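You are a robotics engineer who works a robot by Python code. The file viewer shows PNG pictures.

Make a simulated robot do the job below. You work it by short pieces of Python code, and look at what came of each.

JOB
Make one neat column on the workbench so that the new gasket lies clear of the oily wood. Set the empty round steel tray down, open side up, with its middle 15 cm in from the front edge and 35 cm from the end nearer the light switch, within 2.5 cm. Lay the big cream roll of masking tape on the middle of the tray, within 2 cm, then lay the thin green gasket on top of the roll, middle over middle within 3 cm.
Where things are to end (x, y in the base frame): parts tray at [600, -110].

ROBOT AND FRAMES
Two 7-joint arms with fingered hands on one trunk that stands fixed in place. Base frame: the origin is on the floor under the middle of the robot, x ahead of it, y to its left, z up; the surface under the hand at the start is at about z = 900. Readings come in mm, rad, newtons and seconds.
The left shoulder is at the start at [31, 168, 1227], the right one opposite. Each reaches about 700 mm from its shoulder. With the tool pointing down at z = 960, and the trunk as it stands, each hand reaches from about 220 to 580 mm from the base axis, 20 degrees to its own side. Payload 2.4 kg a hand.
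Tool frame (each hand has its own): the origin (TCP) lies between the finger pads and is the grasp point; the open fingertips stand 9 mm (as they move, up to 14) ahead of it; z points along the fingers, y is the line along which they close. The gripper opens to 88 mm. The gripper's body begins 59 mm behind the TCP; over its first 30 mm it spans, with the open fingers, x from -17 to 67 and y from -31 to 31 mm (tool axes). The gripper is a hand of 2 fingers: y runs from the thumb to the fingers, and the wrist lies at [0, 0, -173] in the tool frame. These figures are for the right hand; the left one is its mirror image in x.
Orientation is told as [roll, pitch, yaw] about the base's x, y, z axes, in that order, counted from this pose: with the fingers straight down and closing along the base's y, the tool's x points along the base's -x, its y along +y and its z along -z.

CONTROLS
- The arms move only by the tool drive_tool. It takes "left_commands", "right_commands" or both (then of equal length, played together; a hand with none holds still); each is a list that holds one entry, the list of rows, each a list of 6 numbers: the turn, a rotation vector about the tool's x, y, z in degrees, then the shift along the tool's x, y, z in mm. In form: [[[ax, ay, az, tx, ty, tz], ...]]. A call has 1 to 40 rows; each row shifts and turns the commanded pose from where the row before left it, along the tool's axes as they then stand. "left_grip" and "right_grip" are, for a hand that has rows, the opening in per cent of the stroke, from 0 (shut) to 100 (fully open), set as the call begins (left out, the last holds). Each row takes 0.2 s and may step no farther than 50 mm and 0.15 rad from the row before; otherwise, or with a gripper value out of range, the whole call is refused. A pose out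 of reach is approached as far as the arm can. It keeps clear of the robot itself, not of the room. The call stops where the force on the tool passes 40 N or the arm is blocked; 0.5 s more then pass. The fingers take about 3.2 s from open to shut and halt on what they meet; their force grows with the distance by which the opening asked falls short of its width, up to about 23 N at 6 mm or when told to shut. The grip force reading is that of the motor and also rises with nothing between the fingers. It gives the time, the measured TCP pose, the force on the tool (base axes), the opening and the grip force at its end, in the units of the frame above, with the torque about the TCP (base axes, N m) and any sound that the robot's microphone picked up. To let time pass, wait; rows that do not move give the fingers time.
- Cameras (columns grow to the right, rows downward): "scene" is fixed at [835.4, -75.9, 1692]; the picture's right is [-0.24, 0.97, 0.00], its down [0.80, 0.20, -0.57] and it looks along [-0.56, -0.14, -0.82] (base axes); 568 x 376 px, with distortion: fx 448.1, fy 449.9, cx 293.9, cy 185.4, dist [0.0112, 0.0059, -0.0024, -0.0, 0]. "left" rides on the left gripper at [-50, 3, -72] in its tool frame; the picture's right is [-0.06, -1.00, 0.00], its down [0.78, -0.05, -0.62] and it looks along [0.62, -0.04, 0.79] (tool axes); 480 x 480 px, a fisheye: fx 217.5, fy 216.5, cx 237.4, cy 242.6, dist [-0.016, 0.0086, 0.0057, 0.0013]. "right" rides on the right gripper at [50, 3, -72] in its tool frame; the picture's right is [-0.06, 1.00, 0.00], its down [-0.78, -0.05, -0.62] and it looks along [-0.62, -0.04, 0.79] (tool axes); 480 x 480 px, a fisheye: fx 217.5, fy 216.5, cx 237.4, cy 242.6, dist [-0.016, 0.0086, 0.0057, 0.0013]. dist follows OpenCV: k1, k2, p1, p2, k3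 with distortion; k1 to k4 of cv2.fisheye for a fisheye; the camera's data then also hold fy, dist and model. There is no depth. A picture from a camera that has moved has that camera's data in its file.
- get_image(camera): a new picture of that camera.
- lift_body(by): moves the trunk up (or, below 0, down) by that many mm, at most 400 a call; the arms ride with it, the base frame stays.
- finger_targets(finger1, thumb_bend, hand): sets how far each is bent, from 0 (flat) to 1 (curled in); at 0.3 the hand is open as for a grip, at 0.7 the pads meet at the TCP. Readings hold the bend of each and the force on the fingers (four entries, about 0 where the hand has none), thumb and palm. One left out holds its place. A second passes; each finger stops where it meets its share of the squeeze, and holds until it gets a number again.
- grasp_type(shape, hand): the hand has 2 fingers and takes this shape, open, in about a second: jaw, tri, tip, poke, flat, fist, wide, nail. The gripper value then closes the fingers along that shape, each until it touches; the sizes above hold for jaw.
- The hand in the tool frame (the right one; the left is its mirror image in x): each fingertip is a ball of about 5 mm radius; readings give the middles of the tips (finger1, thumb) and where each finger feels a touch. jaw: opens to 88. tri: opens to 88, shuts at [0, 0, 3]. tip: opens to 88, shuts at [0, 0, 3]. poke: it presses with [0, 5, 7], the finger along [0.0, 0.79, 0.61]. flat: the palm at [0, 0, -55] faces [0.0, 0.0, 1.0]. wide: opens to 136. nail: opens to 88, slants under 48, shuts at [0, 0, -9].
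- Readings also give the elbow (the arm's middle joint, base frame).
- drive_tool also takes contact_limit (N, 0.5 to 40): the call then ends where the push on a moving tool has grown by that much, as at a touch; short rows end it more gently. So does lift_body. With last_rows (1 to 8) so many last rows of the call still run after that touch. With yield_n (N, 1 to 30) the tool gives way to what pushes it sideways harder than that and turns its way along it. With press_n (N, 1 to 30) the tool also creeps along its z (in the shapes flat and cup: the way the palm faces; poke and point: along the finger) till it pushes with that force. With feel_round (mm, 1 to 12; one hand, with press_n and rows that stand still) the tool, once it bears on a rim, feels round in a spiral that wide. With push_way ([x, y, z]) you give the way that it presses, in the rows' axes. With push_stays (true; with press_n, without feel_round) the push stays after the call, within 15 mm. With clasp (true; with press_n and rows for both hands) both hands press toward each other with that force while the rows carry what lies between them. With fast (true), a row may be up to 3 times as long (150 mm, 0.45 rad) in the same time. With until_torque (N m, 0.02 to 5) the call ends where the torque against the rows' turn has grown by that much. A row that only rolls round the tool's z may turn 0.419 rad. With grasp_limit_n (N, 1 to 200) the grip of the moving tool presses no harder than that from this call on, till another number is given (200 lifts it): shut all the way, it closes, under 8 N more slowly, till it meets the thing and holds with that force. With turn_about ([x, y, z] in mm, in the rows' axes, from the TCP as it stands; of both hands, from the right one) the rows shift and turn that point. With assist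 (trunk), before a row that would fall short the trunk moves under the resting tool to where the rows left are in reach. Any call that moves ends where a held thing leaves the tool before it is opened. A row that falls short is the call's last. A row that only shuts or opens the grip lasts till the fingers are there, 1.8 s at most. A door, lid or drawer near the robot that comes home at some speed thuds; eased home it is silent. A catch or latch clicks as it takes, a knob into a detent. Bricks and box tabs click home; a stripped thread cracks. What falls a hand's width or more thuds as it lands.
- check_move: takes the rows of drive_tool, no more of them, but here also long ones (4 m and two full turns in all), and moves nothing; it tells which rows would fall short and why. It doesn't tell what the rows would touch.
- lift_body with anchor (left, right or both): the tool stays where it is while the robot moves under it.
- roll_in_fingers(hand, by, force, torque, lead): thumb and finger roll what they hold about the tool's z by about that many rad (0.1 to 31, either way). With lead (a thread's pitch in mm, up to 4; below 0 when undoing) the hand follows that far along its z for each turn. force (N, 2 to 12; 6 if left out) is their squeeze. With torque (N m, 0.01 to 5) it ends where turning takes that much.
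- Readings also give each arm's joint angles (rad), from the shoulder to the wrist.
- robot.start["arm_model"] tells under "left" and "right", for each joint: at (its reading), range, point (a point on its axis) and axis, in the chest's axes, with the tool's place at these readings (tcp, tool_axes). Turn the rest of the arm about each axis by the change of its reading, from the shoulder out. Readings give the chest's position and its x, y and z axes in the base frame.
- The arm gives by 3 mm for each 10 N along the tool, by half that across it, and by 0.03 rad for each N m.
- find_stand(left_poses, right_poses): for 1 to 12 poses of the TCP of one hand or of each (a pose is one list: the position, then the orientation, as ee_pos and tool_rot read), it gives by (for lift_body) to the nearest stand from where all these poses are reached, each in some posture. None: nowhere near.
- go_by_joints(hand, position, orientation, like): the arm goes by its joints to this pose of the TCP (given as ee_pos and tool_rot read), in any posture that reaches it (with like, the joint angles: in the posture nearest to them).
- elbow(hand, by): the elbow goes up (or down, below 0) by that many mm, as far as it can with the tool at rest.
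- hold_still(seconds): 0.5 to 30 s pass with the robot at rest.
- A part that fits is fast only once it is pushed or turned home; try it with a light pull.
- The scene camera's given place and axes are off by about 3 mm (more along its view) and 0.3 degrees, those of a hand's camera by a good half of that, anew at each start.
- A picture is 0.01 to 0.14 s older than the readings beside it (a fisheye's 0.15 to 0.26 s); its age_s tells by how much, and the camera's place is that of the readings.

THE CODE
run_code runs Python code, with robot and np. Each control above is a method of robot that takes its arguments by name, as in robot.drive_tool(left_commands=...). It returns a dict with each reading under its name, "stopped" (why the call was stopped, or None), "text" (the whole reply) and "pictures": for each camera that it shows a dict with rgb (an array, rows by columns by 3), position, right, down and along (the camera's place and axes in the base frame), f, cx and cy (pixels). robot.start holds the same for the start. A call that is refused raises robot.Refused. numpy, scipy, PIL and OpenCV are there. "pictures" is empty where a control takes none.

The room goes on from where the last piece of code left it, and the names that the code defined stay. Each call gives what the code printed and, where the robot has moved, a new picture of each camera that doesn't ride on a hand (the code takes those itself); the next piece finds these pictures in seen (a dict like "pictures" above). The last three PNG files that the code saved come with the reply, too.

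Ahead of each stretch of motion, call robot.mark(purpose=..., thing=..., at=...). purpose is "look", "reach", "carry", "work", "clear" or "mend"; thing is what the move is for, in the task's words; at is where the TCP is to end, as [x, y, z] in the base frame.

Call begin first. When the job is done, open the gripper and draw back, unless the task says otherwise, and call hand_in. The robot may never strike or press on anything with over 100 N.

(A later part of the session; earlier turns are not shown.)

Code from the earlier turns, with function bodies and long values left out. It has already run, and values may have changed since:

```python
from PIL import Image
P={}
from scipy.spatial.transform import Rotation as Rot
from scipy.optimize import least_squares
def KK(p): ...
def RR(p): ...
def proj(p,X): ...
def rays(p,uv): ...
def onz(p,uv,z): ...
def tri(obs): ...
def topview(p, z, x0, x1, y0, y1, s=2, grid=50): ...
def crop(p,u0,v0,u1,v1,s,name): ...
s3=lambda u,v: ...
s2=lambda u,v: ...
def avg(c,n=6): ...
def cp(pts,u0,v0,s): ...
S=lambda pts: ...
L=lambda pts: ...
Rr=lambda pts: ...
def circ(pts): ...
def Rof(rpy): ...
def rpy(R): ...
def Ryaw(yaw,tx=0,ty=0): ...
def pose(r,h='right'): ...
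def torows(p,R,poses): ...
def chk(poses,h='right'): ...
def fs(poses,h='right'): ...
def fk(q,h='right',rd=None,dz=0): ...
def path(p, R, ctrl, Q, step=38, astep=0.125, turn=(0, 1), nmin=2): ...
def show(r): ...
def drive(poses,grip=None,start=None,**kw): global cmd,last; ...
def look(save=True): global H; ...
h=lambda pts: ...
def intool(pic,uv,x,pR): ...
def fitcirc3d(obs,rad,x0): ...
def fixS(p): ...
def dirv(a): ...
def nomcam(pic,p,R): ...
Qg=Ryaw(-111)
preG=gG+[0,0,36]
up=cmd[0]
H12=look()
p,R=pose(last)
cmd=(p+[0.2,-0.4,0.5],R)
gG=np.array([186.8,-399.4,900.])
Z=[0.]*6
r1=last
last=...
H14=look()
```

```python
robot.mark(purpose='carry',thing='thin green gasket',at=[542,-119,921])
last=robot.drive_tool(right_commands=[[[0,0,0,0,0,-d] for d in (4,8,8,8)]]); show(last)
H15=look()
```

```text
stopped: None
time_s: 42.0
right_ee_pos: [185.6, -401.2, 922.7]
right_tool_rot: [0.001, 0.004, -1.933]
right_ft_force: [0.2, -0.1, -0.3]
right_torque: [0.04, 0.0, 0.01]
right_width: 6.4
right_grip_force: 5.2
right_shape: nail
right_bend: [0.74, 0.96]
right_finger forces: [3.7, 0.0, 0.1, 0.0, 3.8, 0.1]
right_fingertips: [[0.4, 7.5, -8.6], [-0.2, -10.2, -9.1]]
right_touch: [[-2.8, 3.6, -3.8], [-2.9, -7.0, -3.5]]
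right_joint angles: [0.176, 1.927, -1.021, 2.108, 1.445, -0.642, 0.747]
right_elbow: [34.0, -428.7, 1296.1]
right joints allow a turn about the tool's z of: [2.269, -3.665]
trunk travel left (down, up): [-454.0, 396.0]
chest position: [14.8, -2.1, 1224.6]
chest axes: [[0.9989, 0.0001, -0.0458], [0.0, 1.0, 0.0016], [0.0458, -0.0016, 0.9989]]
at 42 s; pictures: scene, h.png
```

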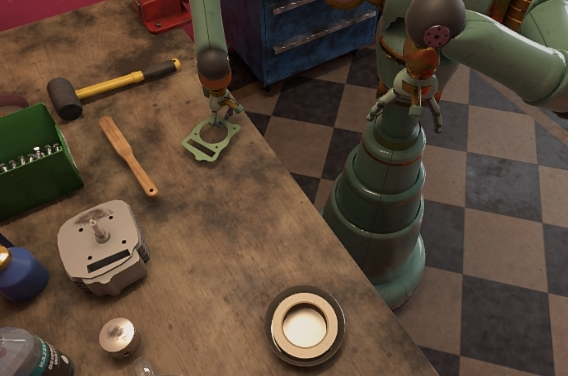

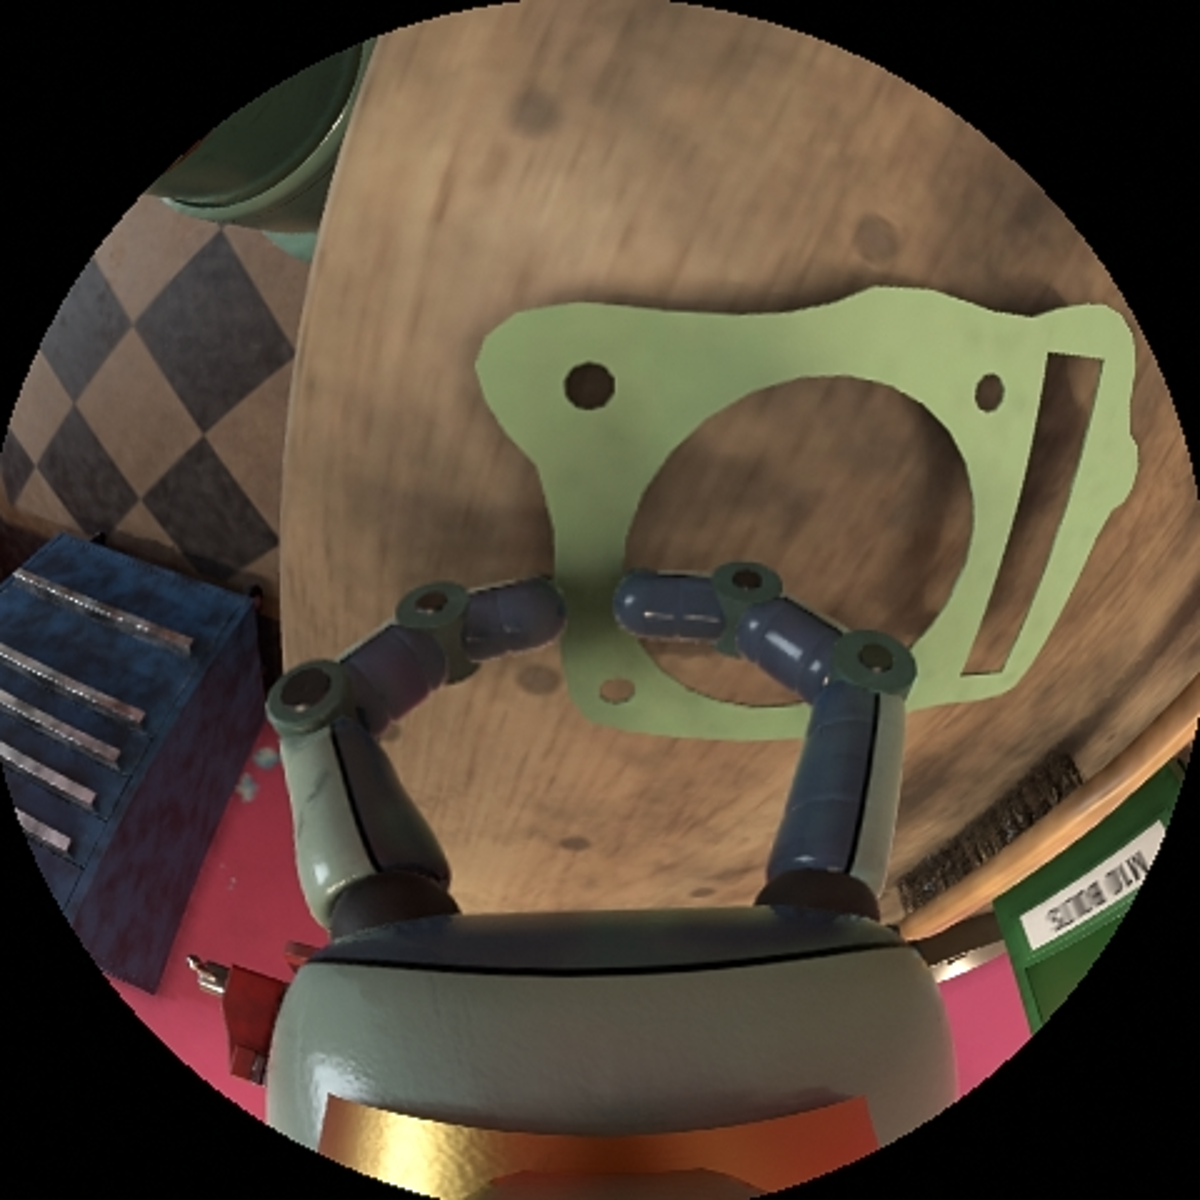

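```python
def gmask(im):
    im=im.astype(int); return (im[...,1]>im[...,0]-2)&(im[...,1]>im[...,2]+20)&(im[...,1]>90)
im=topview(P['right'],899.5,160,320,-490,-340,4,0); m=gmask(im)
ii,jj=np.nonzero(m); G=np.c_[320-ii/4,-340-jj/4]
loc=(np.c_[G,np.full(len(G),899.5)]-[186.3,-400.3,895.7])@Qg
print('com',loc.mean(0),'bbox',loc.min(0),loc.max(0),(loc.min(0)+loc.max(0))/2)
gin=(loc.mean(0)+(loc.min(0)+loc.max(0))/2)/2
colC=np.array([596,-113.6])
Qd=Ryaw(-85,-5.5)
gD=np.r_[colC-(Qd@gin)[:2],920.5]; print(gD)
p,R=pose(last); cmd=(p+[0.5,0.6,0.3],R)
ov=gD+[0,0,22]
ps=path(*cmd,[cmd[0]+[10,5,50],ov+[-90,-70,45],ov+[0,0,25],ov],Qd,step=27,turn=(0.05,0.9))
print(len(ps))
r=chk(ps+[(gD-[0,0,3],Qd)])
if 'every row is in reach' in r['text']:
    robot.mark(purpose='carry',thing='thin green gasket',at=gD.round(1).tolist())
    drive(ps,start=cmd)
    H16=look(); print(cmd[0])
    S16=avg('scene'); crop(S16,240,240,380,376,7,'a.png')
```

```text
com [ 7.40900705 55.2517103  -3.8       ] bbox [-40.65443664 -12.46139284  -3.8       ] [ 53.56592313 114.98323227  -3.8       ] [ 6.45574325 51.26091972 -3.8       ]
[ 544.15761409 -125.09447675  920.5       ]
21
every row is in reach
right fingertips at the last pose, as now bent (base frame): [[551.0, -125.0, 925.0], [534.0, -127.0, 923.0]]
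stopped: None
time_s: 47.3
right_ee_pos: [545.9, -126.1, 940.1]
right_tool_rot: [0.096, -0.007, -1.488]
right_ft_force: [0.3, -0.5, 0.2]
right_torque: [0.01, 0.02, -0.01]
right_width: 5.9
right_grip_force: 3.2
right_shape: nail
right_bend: [0.74, 0.95]
right_finger forces: [2.3, 0.0, 0.0, 0.0, 2.3, 0.0]
right_fingertips: [[-0.4, 7.0, -7.6], [-0.2, -10.2, -9.1]]
right_touch: [[-3.1, 4.4, -4.3], [-3.2, -7.5, -3.8]]
right_joint angles: [1.183, 0.183, -0.892, 0.705, 0.822, -1.497, 0.281]
right_elbow: [283.2, -193.1, 1127.1]
right joints allow a turn about the tool's z of: [2.793, -3.316]
trunk travel left (down, up): [-454.0, 396.0]
chest position: [17.2, -0.3, 1225.5]
chest axes: [[0.9989, 0.0, -0.0473], [0.0, 1.0, 0.0005], [0.0473, -0.0005, 0.9989]]
[ 544.15761409 -125.09447675  942.5       ]
at 47 s; pictures: scene, h.png, a.png
```

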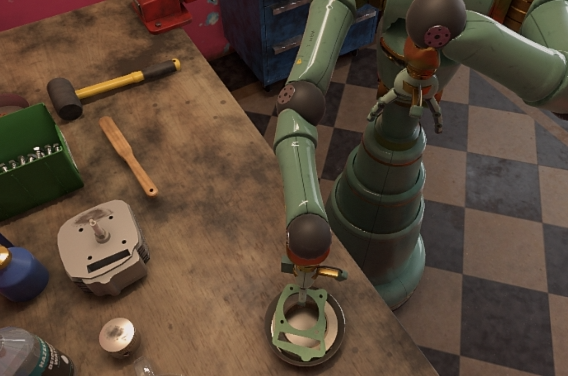

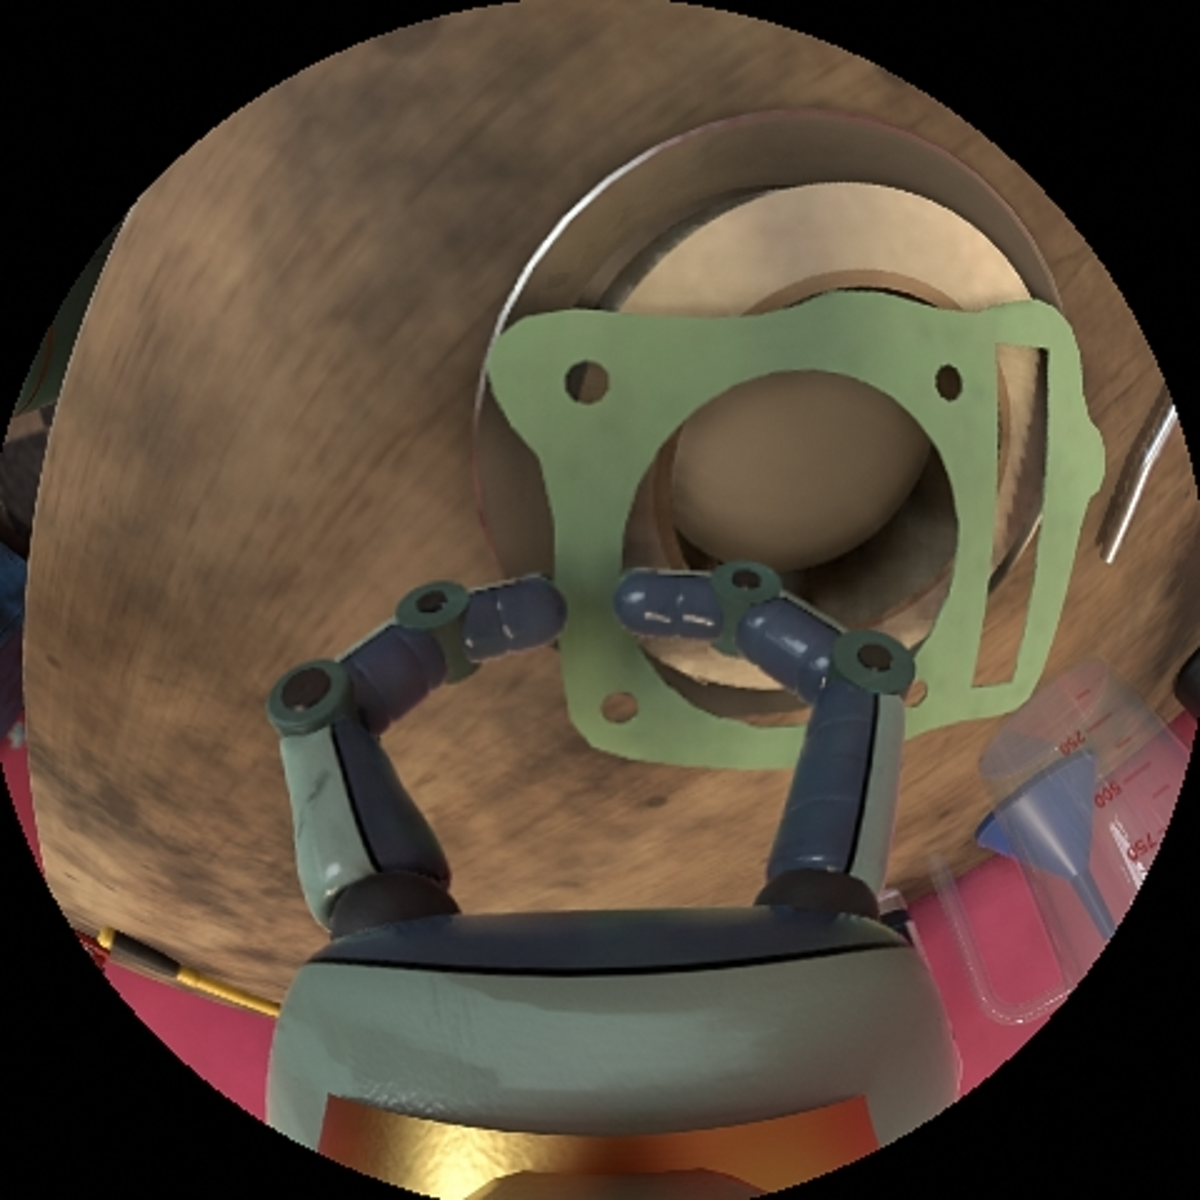

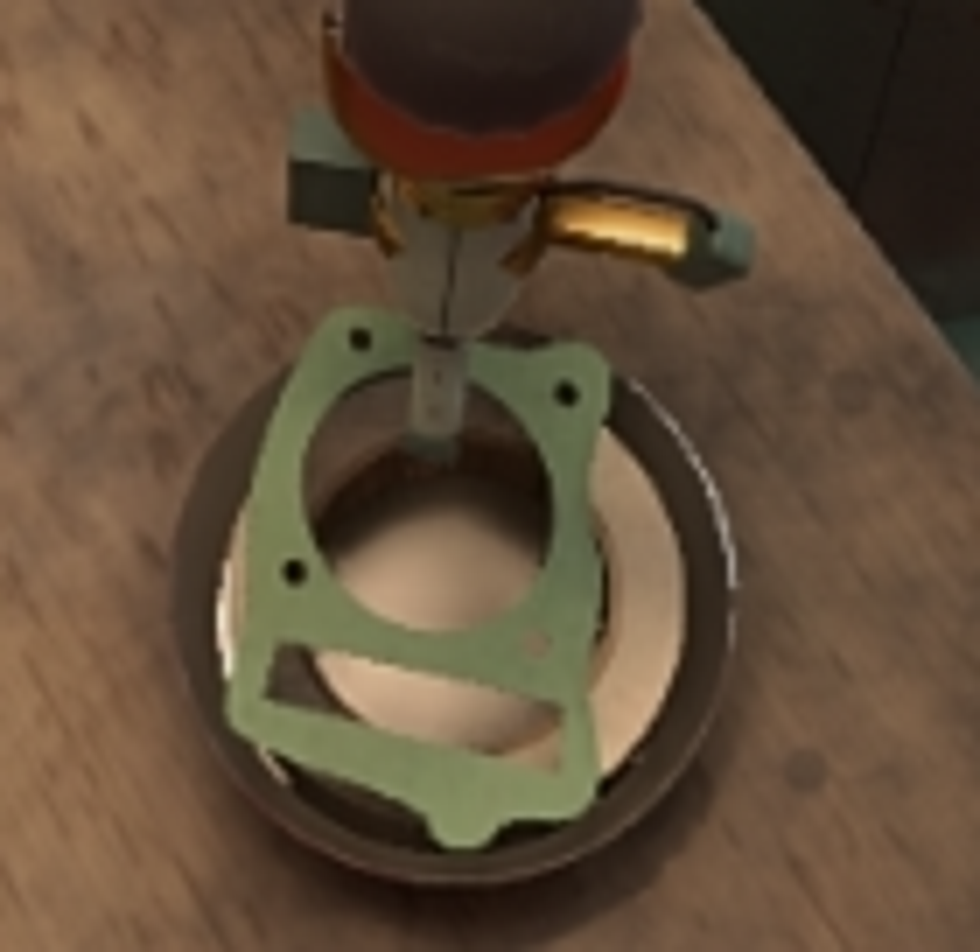

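```python
p,R=pose(last)
# model points from the top view (6 px per mm)
mp=np.array([(188,726),(497,835),(315,368),(657,504),(293,281),(320,190),(735,336),(698,415)],float)
M=np.c_[320-mp[:,1]/6,-340-mp[:,0]/6,np.zeros(8)]
gc=(np.array([186.3,-400.3,895.7])+Qg@gin); gc[2]=0; M-=gc
uh=h([(587,382),(619,707),(948,382),(917,690),(996,343),(1049,349),(1012,683),(972,688)])
us=cp([(566,393),(360,339),(537,644),(294,571),(563,707),(560,775),(265,697),(278,640)],240,240,7)
Hc=nomcam(H16,p,R); Sc=fixS(S16)
def res(x):
    X=Rot.from_rotvec(x[3:]).apply(M)+x[:3]
    return np.r_[(proj(Hc,X)-uh).ravel(),0.5*(proj(Sc,X)-us).ravel()]
s=least_squares(res,[596,-120,940,0,0,0.4]); Rg=Rot.from_rotvec(s.x[3:])
print(s.x.round(2),Rg.apply([0,0,1]).round(3),np.abs(s.fun).max())
allp=Rg.apply(np.c_[G,np.zeros(len(G))]-gc)+s.x[:3]; print('z range',allp[:,2].min(),allp[:,2].max(),allp[allp[:,2].argmin()])
ro=h([(850,181),(700,228),(620,308),(980,232),(1030,295),(750,688),(670,668)])
print(circ(onz(Hc,ro,924)))
```

```text
[ 5.9792e+02 -1.1566e+02  9.4240e+02 -3.1000e-01  0.0000e+00  4.4000e-01] [-0.065  0.3    0.952] 1.2340082283033666
z range 928.8044409430196 957.5892853347422 [537.90149085 -85.48808683 928.80444094]
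[ 601.  -116.5   59.2]
at 47 s; pictures: none, as the robot has not moved
```

```python
rimT=h([(800,108),(650,152),(535,258),(472,440),(500,568),(950,158),(1045,265),(1020,555)])
for z in [922,924,926,928]: print(z,circ(onz(Hc,ro,z)),circ(onz(Hc,rimT,z)))
print(R.T@(H16['position']-p))
Image.fromarray(topview(Hc,926,510,690,-200,-30,6,10)).save('a.png')
Qe=Rot.from_rotvec(np.r_[dirv(5),0]*13,degrees=True).as_matrix()@Qd
print(Qe@Qd.T@Rg.apply([0,0,1]))
r=chk([([545,-125,920],Qe)])
```

```text
922 [ 602.4 -117.4   60.6] [ 597.3 -116.9   71.5]
924 [ 601.  -116.5   59.2] [ 595.9 -116.    69.9]
926 [ 599.6 -115.5   57.9] [ 594.6 -115.1   68.4]
928 [ 598.1 -114.6   56.5] [ 593.3 -114.2   66.8]
[ 49.16947833   3.2443539  -70.25842703]
[-0.0453263   0.07914917  0.99583178]
every row is in reach
right fingertips at the last pose, as now bent (base frame): [[550.0, -127.0, 928.0], [533.0, -128.0, 928.0]]
at 47 s; pictures: scene, a.png
```

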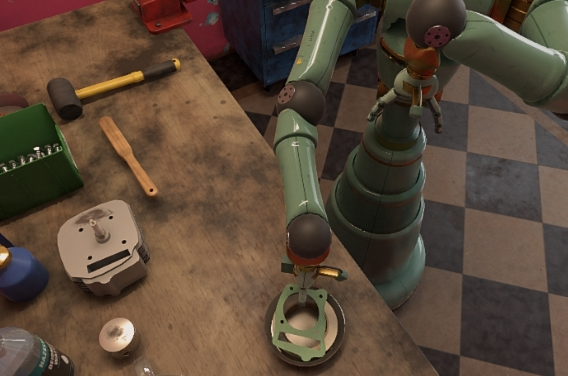

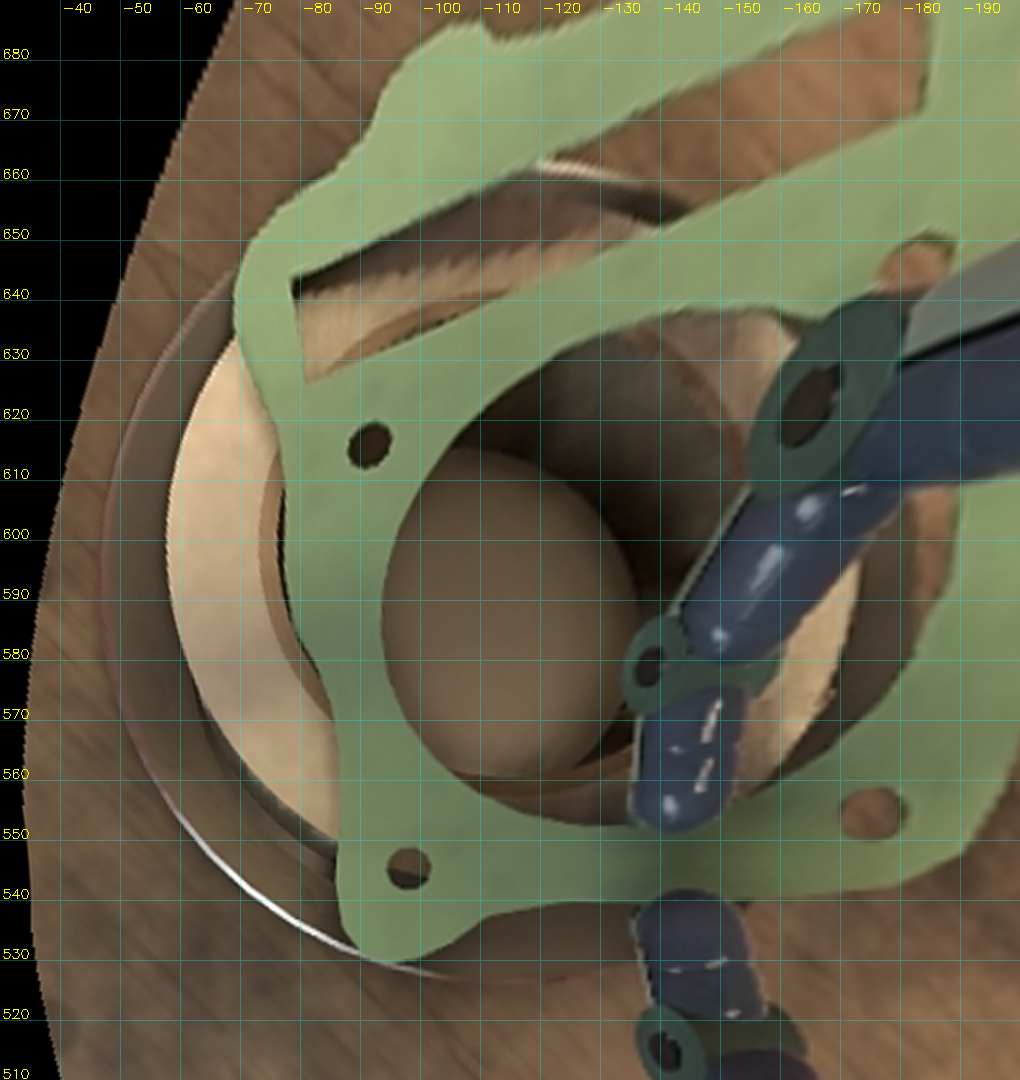

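```python
p,R=pose(last)
gcen=R.T@(s.x[:3]-p)
tgt=np.r_[np.array([597.3,-114.5])-(Qe@gcen)[:2],923.3]; print(tgt)
robot.mark(purpose='carry',thing='thin green gasket',at=tgt.round(1).tolist())
drive(path(p,R,[tgt],Qe,step=2.5,turn=(0,0.6)),start=(p,R),contact_limit=2)
H17=look(); S17=avg('scene'); crop(S17,240,240,380,376,7,'a.png')
```

```text
[ 545.26983615 -124.47913281  923.3       ]
stopped: stopped in row 8 (right hand): the force on the tool changed by as much as was asked; the commanded pose now lies on the row's line, as far along as the tool got
time_s: 49.5
right_ee_pos: [544.5, -126.7, 925.0]
right_tool_rot: [0.094, 0.227, -1.485]
right_ft_force: [-0.3, -0.4, 0.9]
right_torque: [0.02, 0.01, 0.01]
right_width: 6.2
right_grip_force: 3.2
right_shape: nail
right_bend: [0.74, 0.96]
right_finger forces: [2.9, 0.1, 0.0, 0.0, 2.1, 0.1]
right_fingertips: [[-0.5, 6.7, -8.6], [-0.2, -10.2, -9.1]]
right_touch: [[-0.1, 2.8, -5.8], [-2.7, -7.5, -4.2]]
right_joint angles: [1.143, 0.204, -0.761, 0.623, 0.962, -1.421, 0.138]
right_elbow: [278.7, -204.1, 1120.5]
right joints allow a turn about the tool's z of: [2.967, -3.142]
trunk travel left (down, up): [-454.0, 396.0]
chest position: [17.1, -0.2, 1225.5]
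chest axes: [[0.9989, 0.0, -0.0473], [0.0, 1.0, 0.0004], [0.0473, -0.0004, 0.9989]]
stopped in row 8 (right hand): the force on the tool changed by as much as was asked; the commanded pose now lies on the row's line, as far along as the tool got
at 50 s; pictures: scene, h.png, a.png
```

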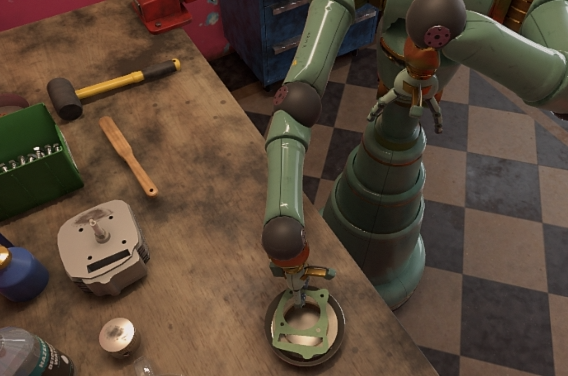

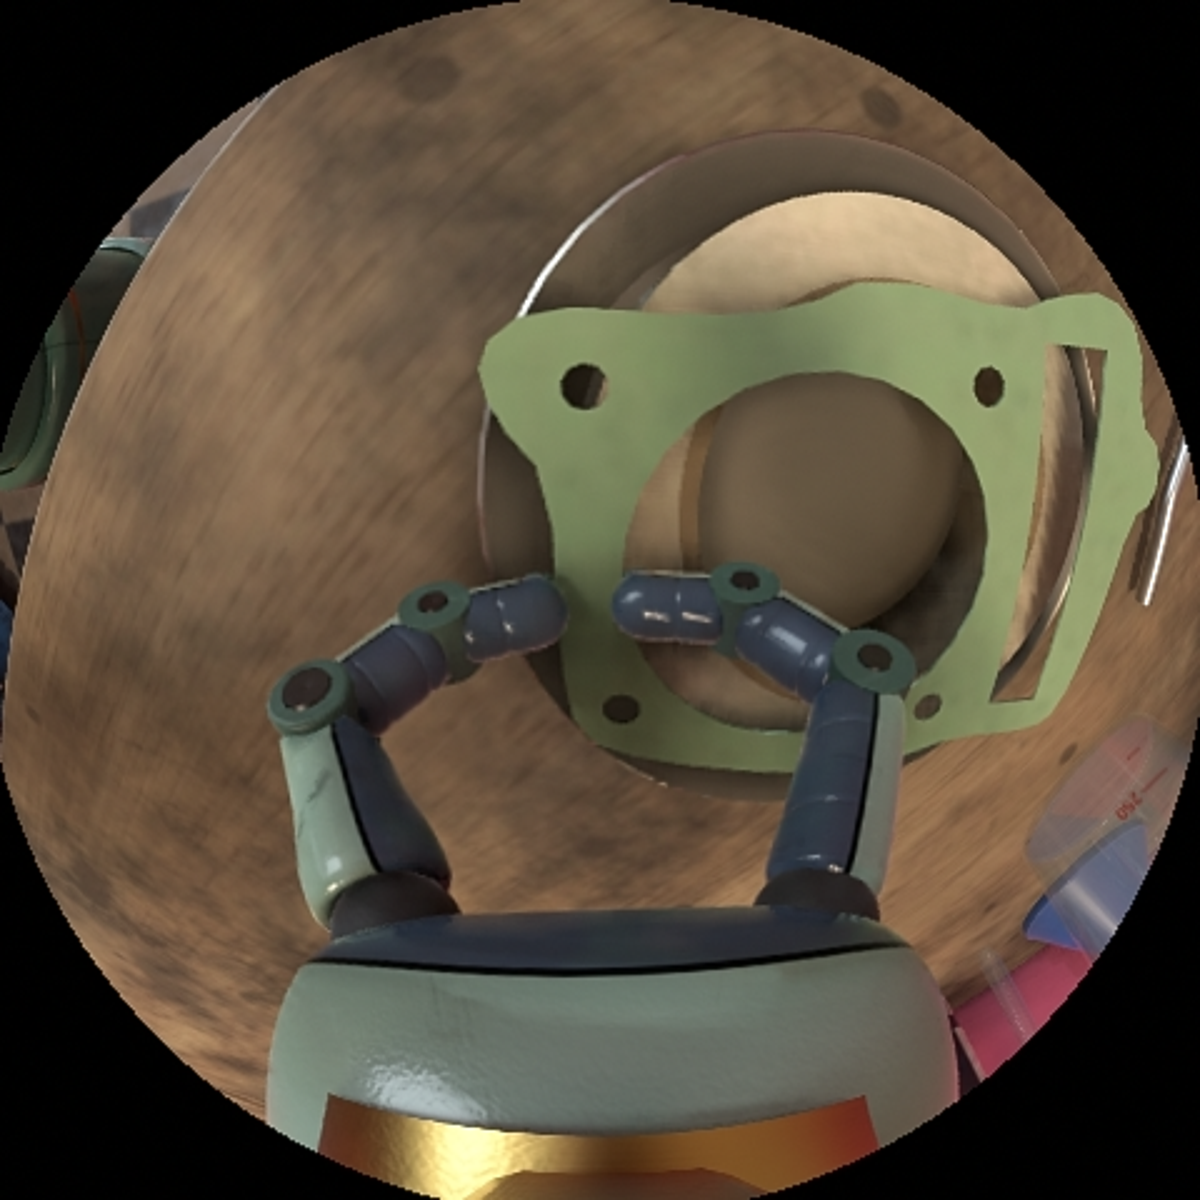

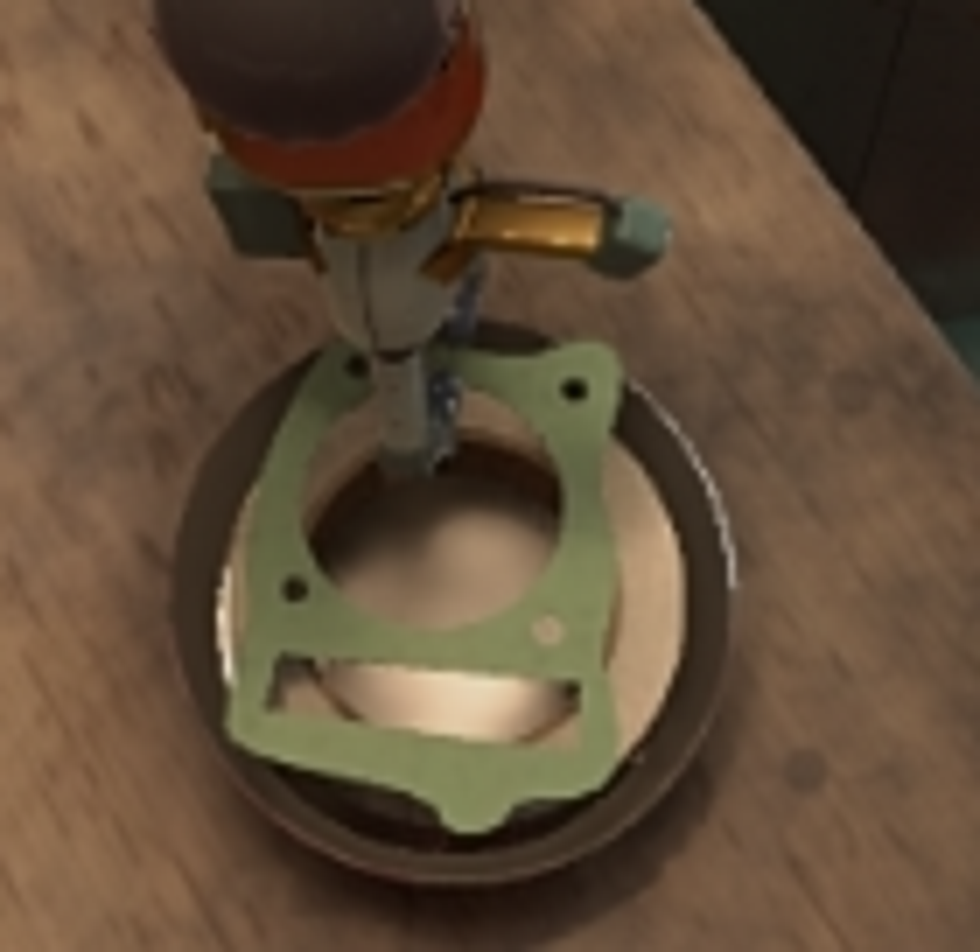

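```python
p,R=pose(last)
away=np.array([420,-230,1030.])
robot.mark(purpose='clear',thing='thin green gasket',at=away.tolist())
last=robot.drive_tool(right_commands=[[Z]],right_grip=25); show(last)
H18=look(); S18=avg('scene'); Image.fromarray(topview(fixS(S18),926,500,700,-210,-10,5,10)).save('a.png')
```

```text
stopped: None
time_s: 50.7
right_ee_pos: [544.5, -126.8, 924.9]
right_tool_rot: [0.094, 0.227, -1.485]
right_ft_force: [-0.9, 0.3, 0.1]
right_mean force: [-0.14, 0.21, -0.04]
right_torque: [0.01, 0.03, -0.01]
right_width: 21.4
right_grip_force: 0.0
right_shape: nail
right_bend: [0.66, 0.42]
right_finger forces: [0.0, 0.0, 0.1, 0.0, 0.0, 0.0]
right_fingertips: [[0.5, 16.2, -9.2], [0.1, -16.5, -8.4]]
right_joint angles: [1.143, 0.204, -0.761, 0.623, 0.962, -1.421, 0.138]
right_elbow: [278.7, -204.1, 1120.5]
right joints allow a turn about the tool's z of: [2.967, -3.142]
trunk travel left (down, up): [-454.0, 396.0]
chest position: [17.2, -0.3, 1225.5]
chest axes: [[0.9989, 0.0, -0.0474], [0.0, 1.0, 0.0004], [0.0474, -0.0004, 0.9989]]
at 51 s; pictures: scene, h.png, a.png
```

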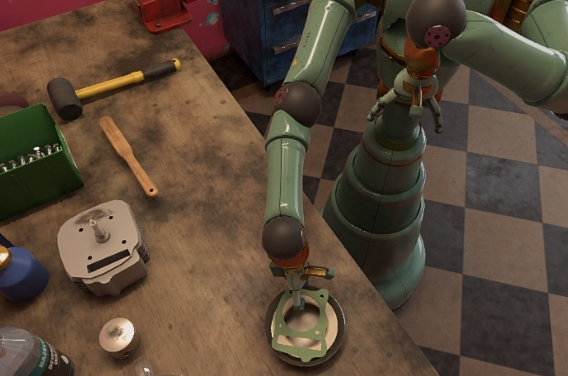

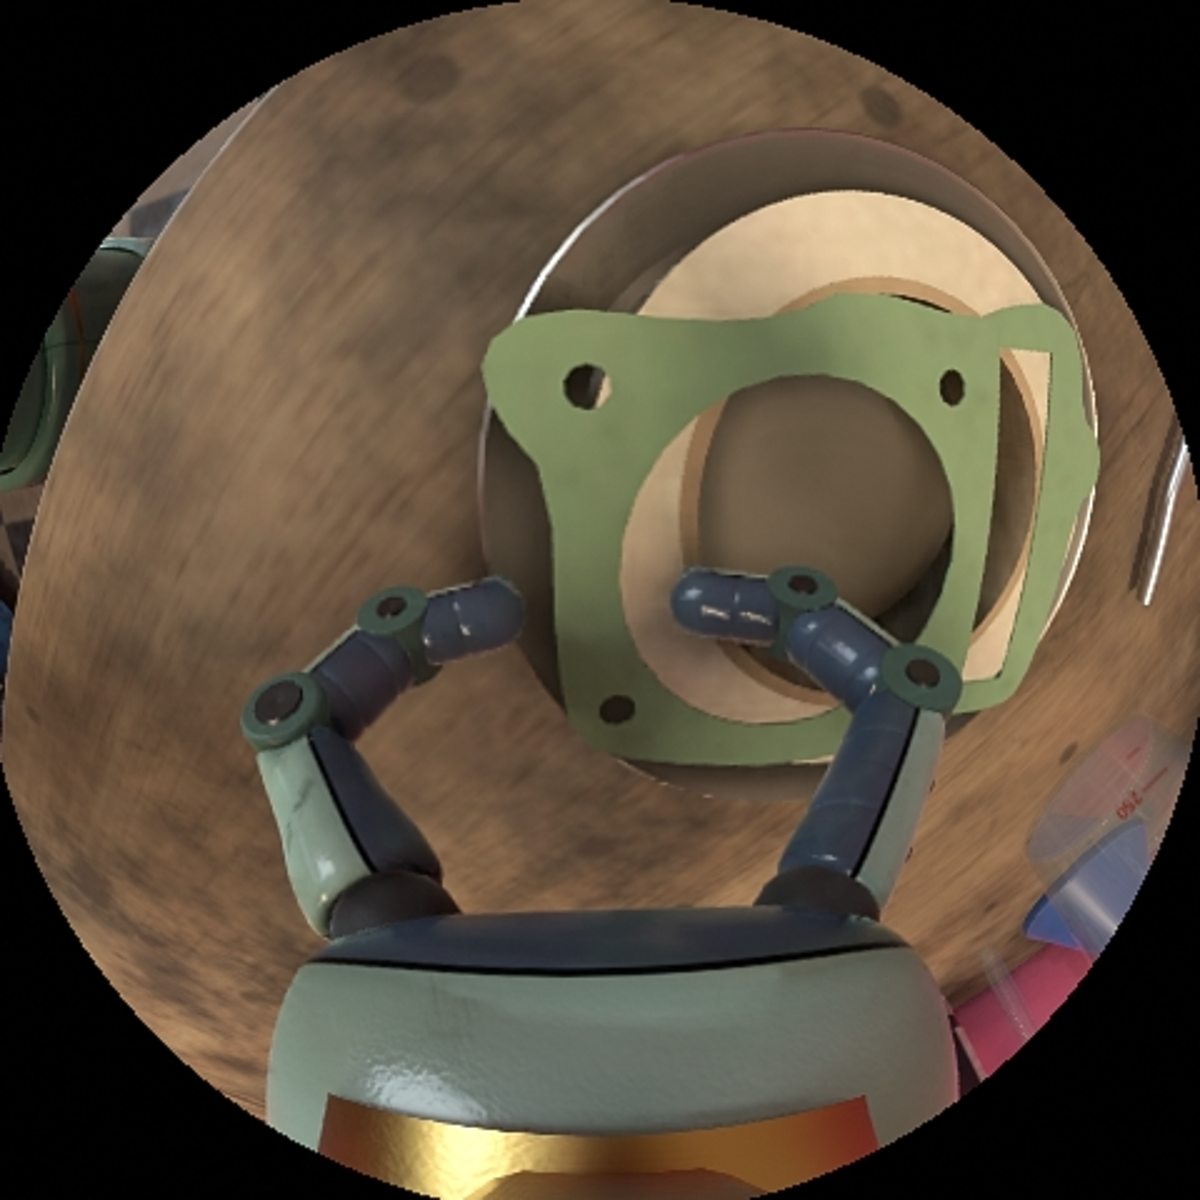

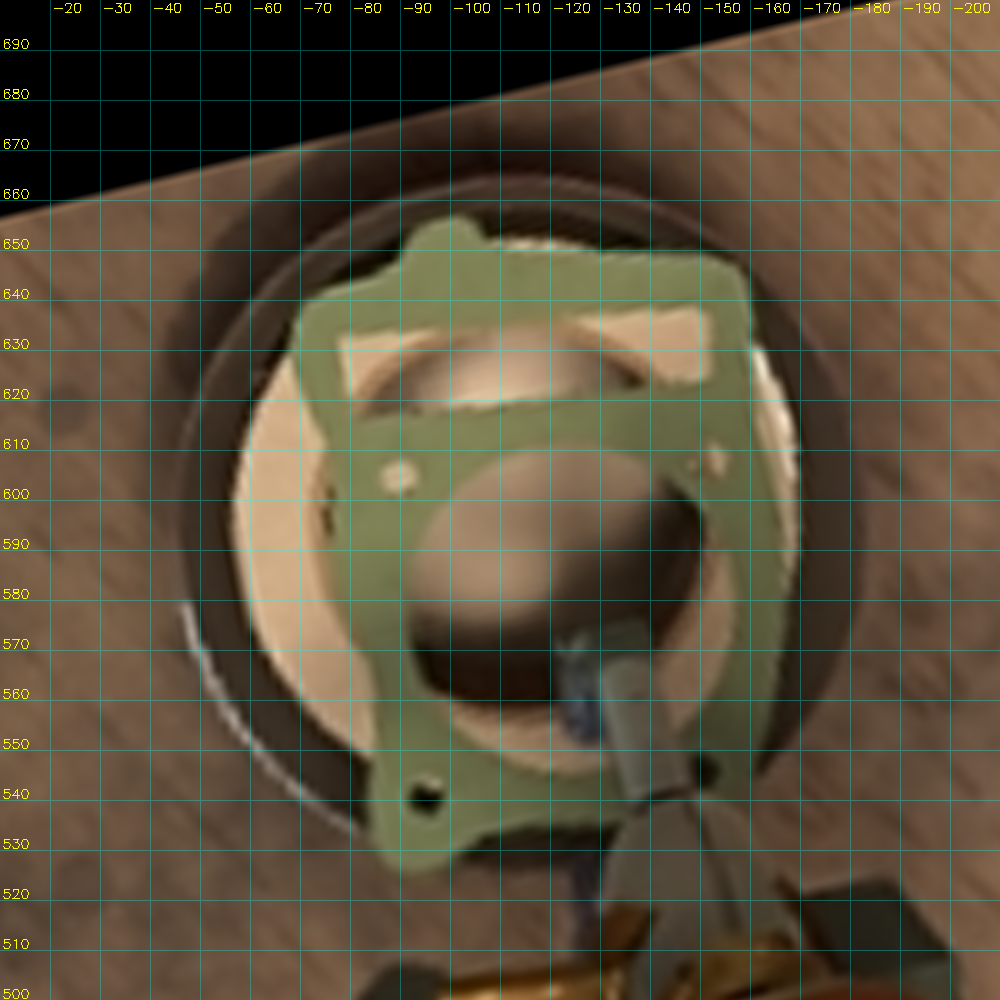

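```python
p,R=pose(last)
ps=path(p,R,[p+[0,0,70],p+[-20,-20,100],away],R,step=30)
r=chk(ps)
if 'every row is in reach' in r['text']:
    drive(ps,grip=100,start=(p,R))
SF=avg('scene'); H19=look(False)
im=topview(fixS(SF),926,500,700,-210,-10,5,0); m=gmask(im); ii,jj=np.nonzero(m); Gf=np.c_[700-ii/5,-10-jj/5]
print('gasket com',Gf.mean(0),'box',(Gf.min(0)+Gf.max(0))/2)
Image.fromarray(topview(fixS(SF),926,500,700,-210,-10,5,10)).save('a.png')
Image.fromarray(np.vstack([P['scene']['rgb'],SF['rgb']])).resize((1136,1504)).save('b.png')
Image.fromarray(H19['rgb']).resize((1200,1200),Image.BICUBIC).save('h.png')
```

```text
every row is in reach
right fingertips at the last pose, as now bent (base frame): [[435.0, -230.0, 1041.0], [402.0, -232.0, 1038.0]]
stopped: None
time_s: 53.5
right_ee_pos: [418.5, -228.3, 1030.8]
right_tool_rot: [0.094, 0.229, -1.485]
right_ft_force: [-0.4, -1.1, -0.6]
right_torque: [-0.01, 0.02, 0.05]
right_width: 88.1
right_grip_force: 0.1
right_shape: nail
right_bend: [0.29, 0.3]
right_finger forces: [0.1, 0.1, 0.0, 0.0, 0.0, 0.0]
right_fingertips: [[0.3, 49.5, 3.7], [-0.1, -49.1, 4.3]]
right_joint angles: [0.895, 0.887, -0.635, 1.709, 1.323, -1.744, 0.506]
right_elbow: [184.5, -365.4, 1122.0]
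right joints allow a turn about the tool's z of: [2.618, -3.491]
trunk travel left (down, up): [-454.0, 396.0]
chest position: [15.3, -2.0, 1225.7]
chest axes: [[0.9989, 0.0, -0.0466], [0.0, 1.0, 0.0012], [0.0466, -0.0012, 0.9989]]
gasket com [ 594.67921281 -117.16662251] box [ 591.7 -117.1]
at 54 s; pictures: scene, a.png, b.png, h.png
```

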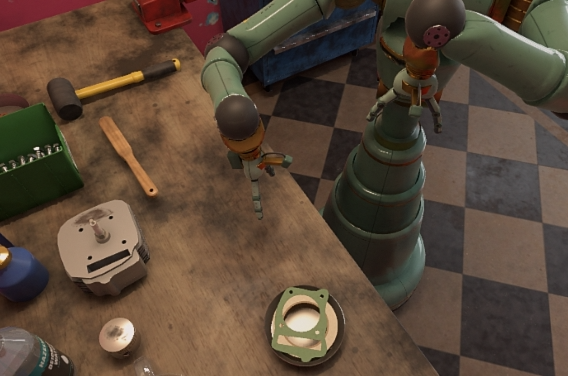

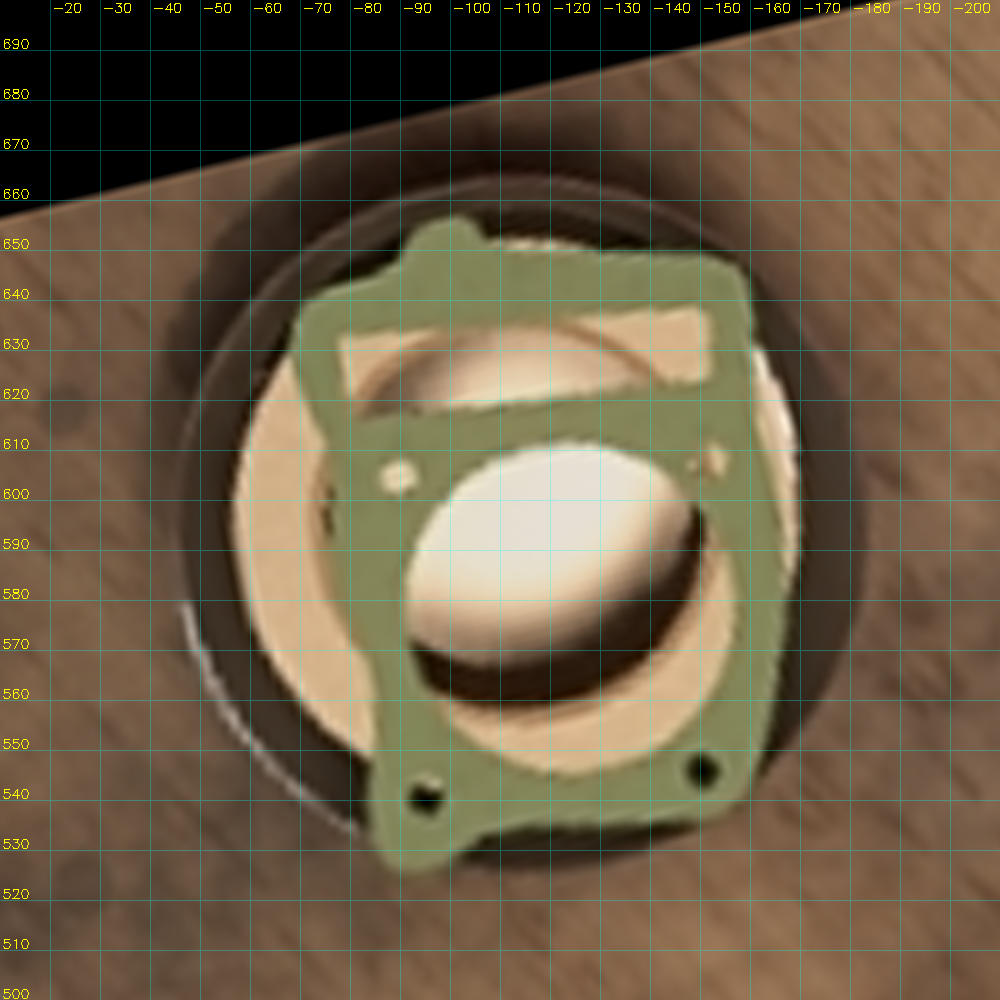

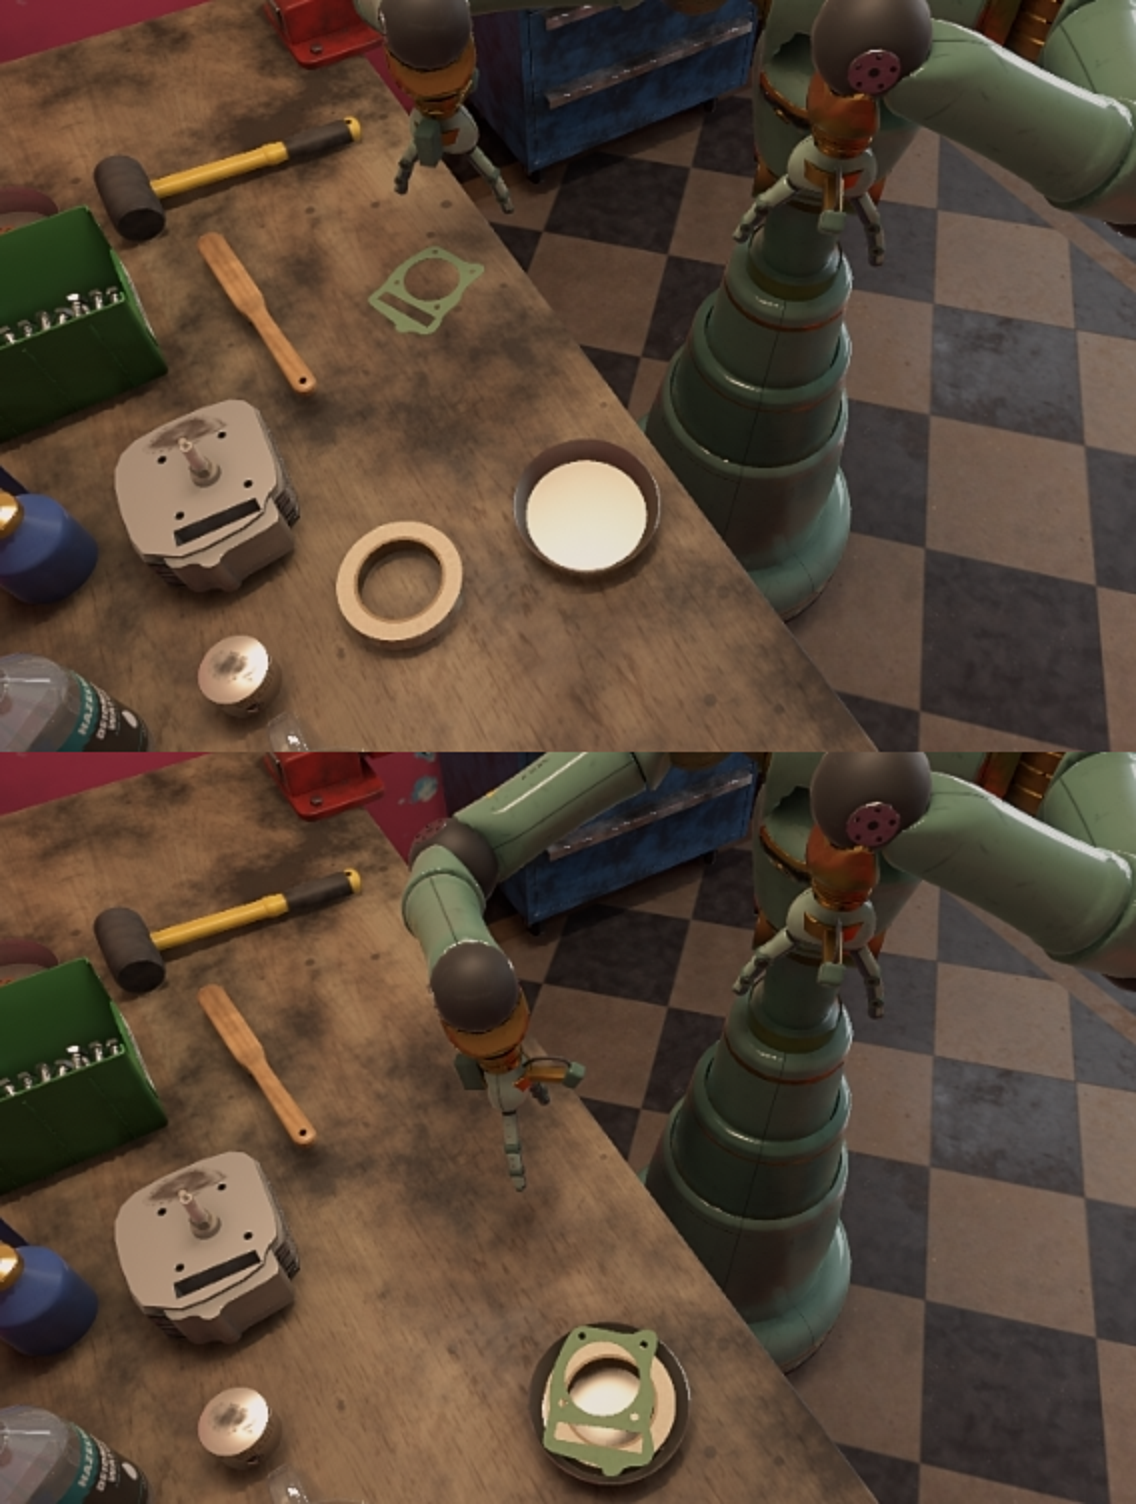

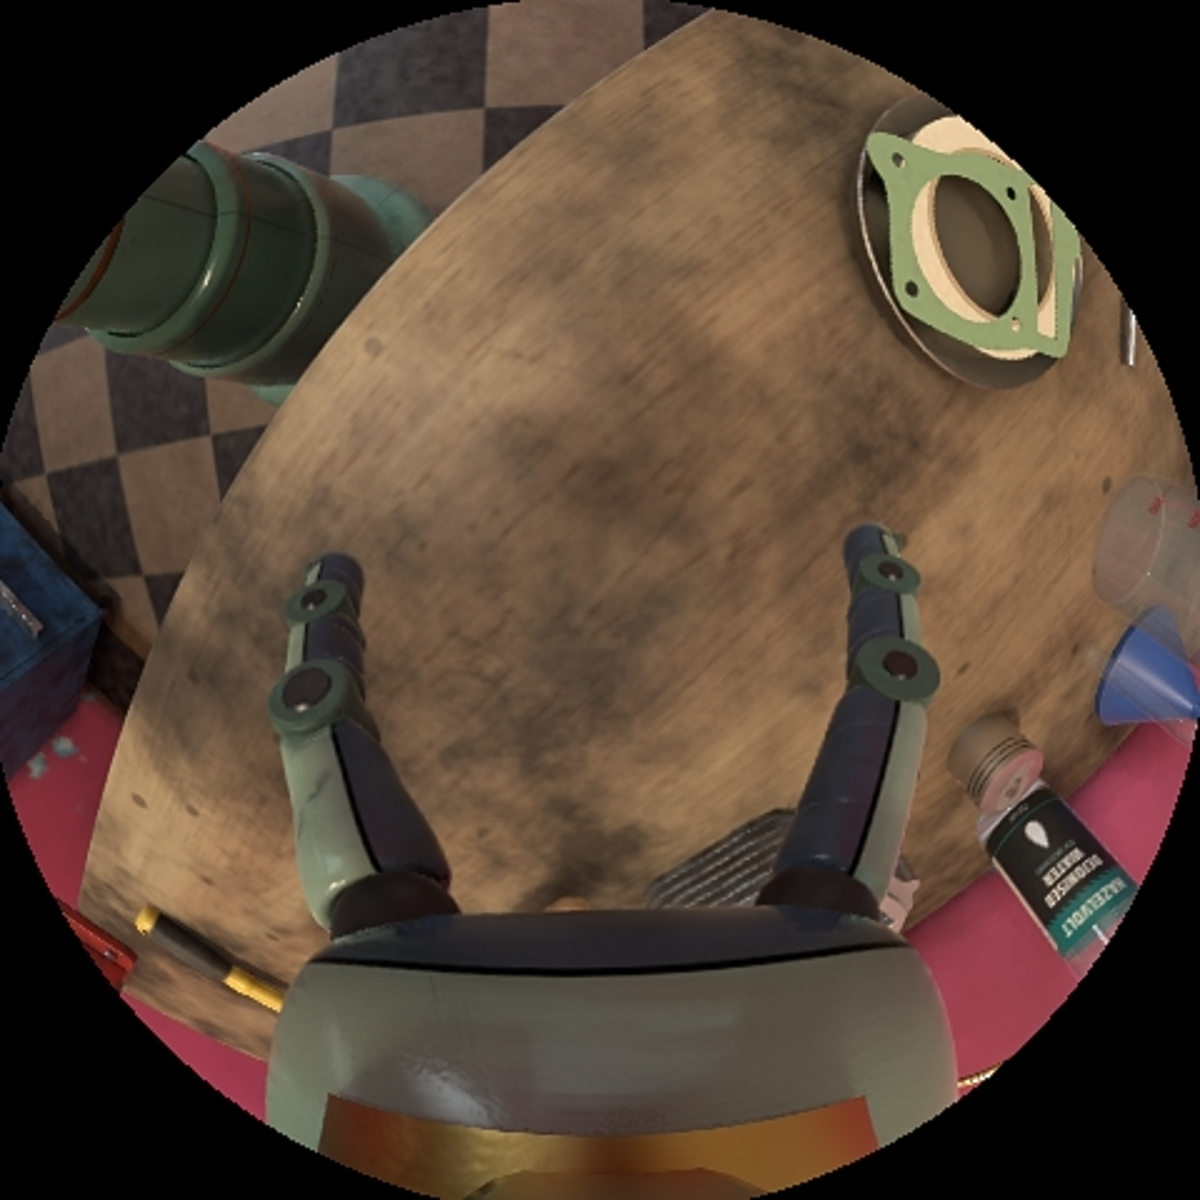

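Request:
hand_in()

```text
Handed in.
```

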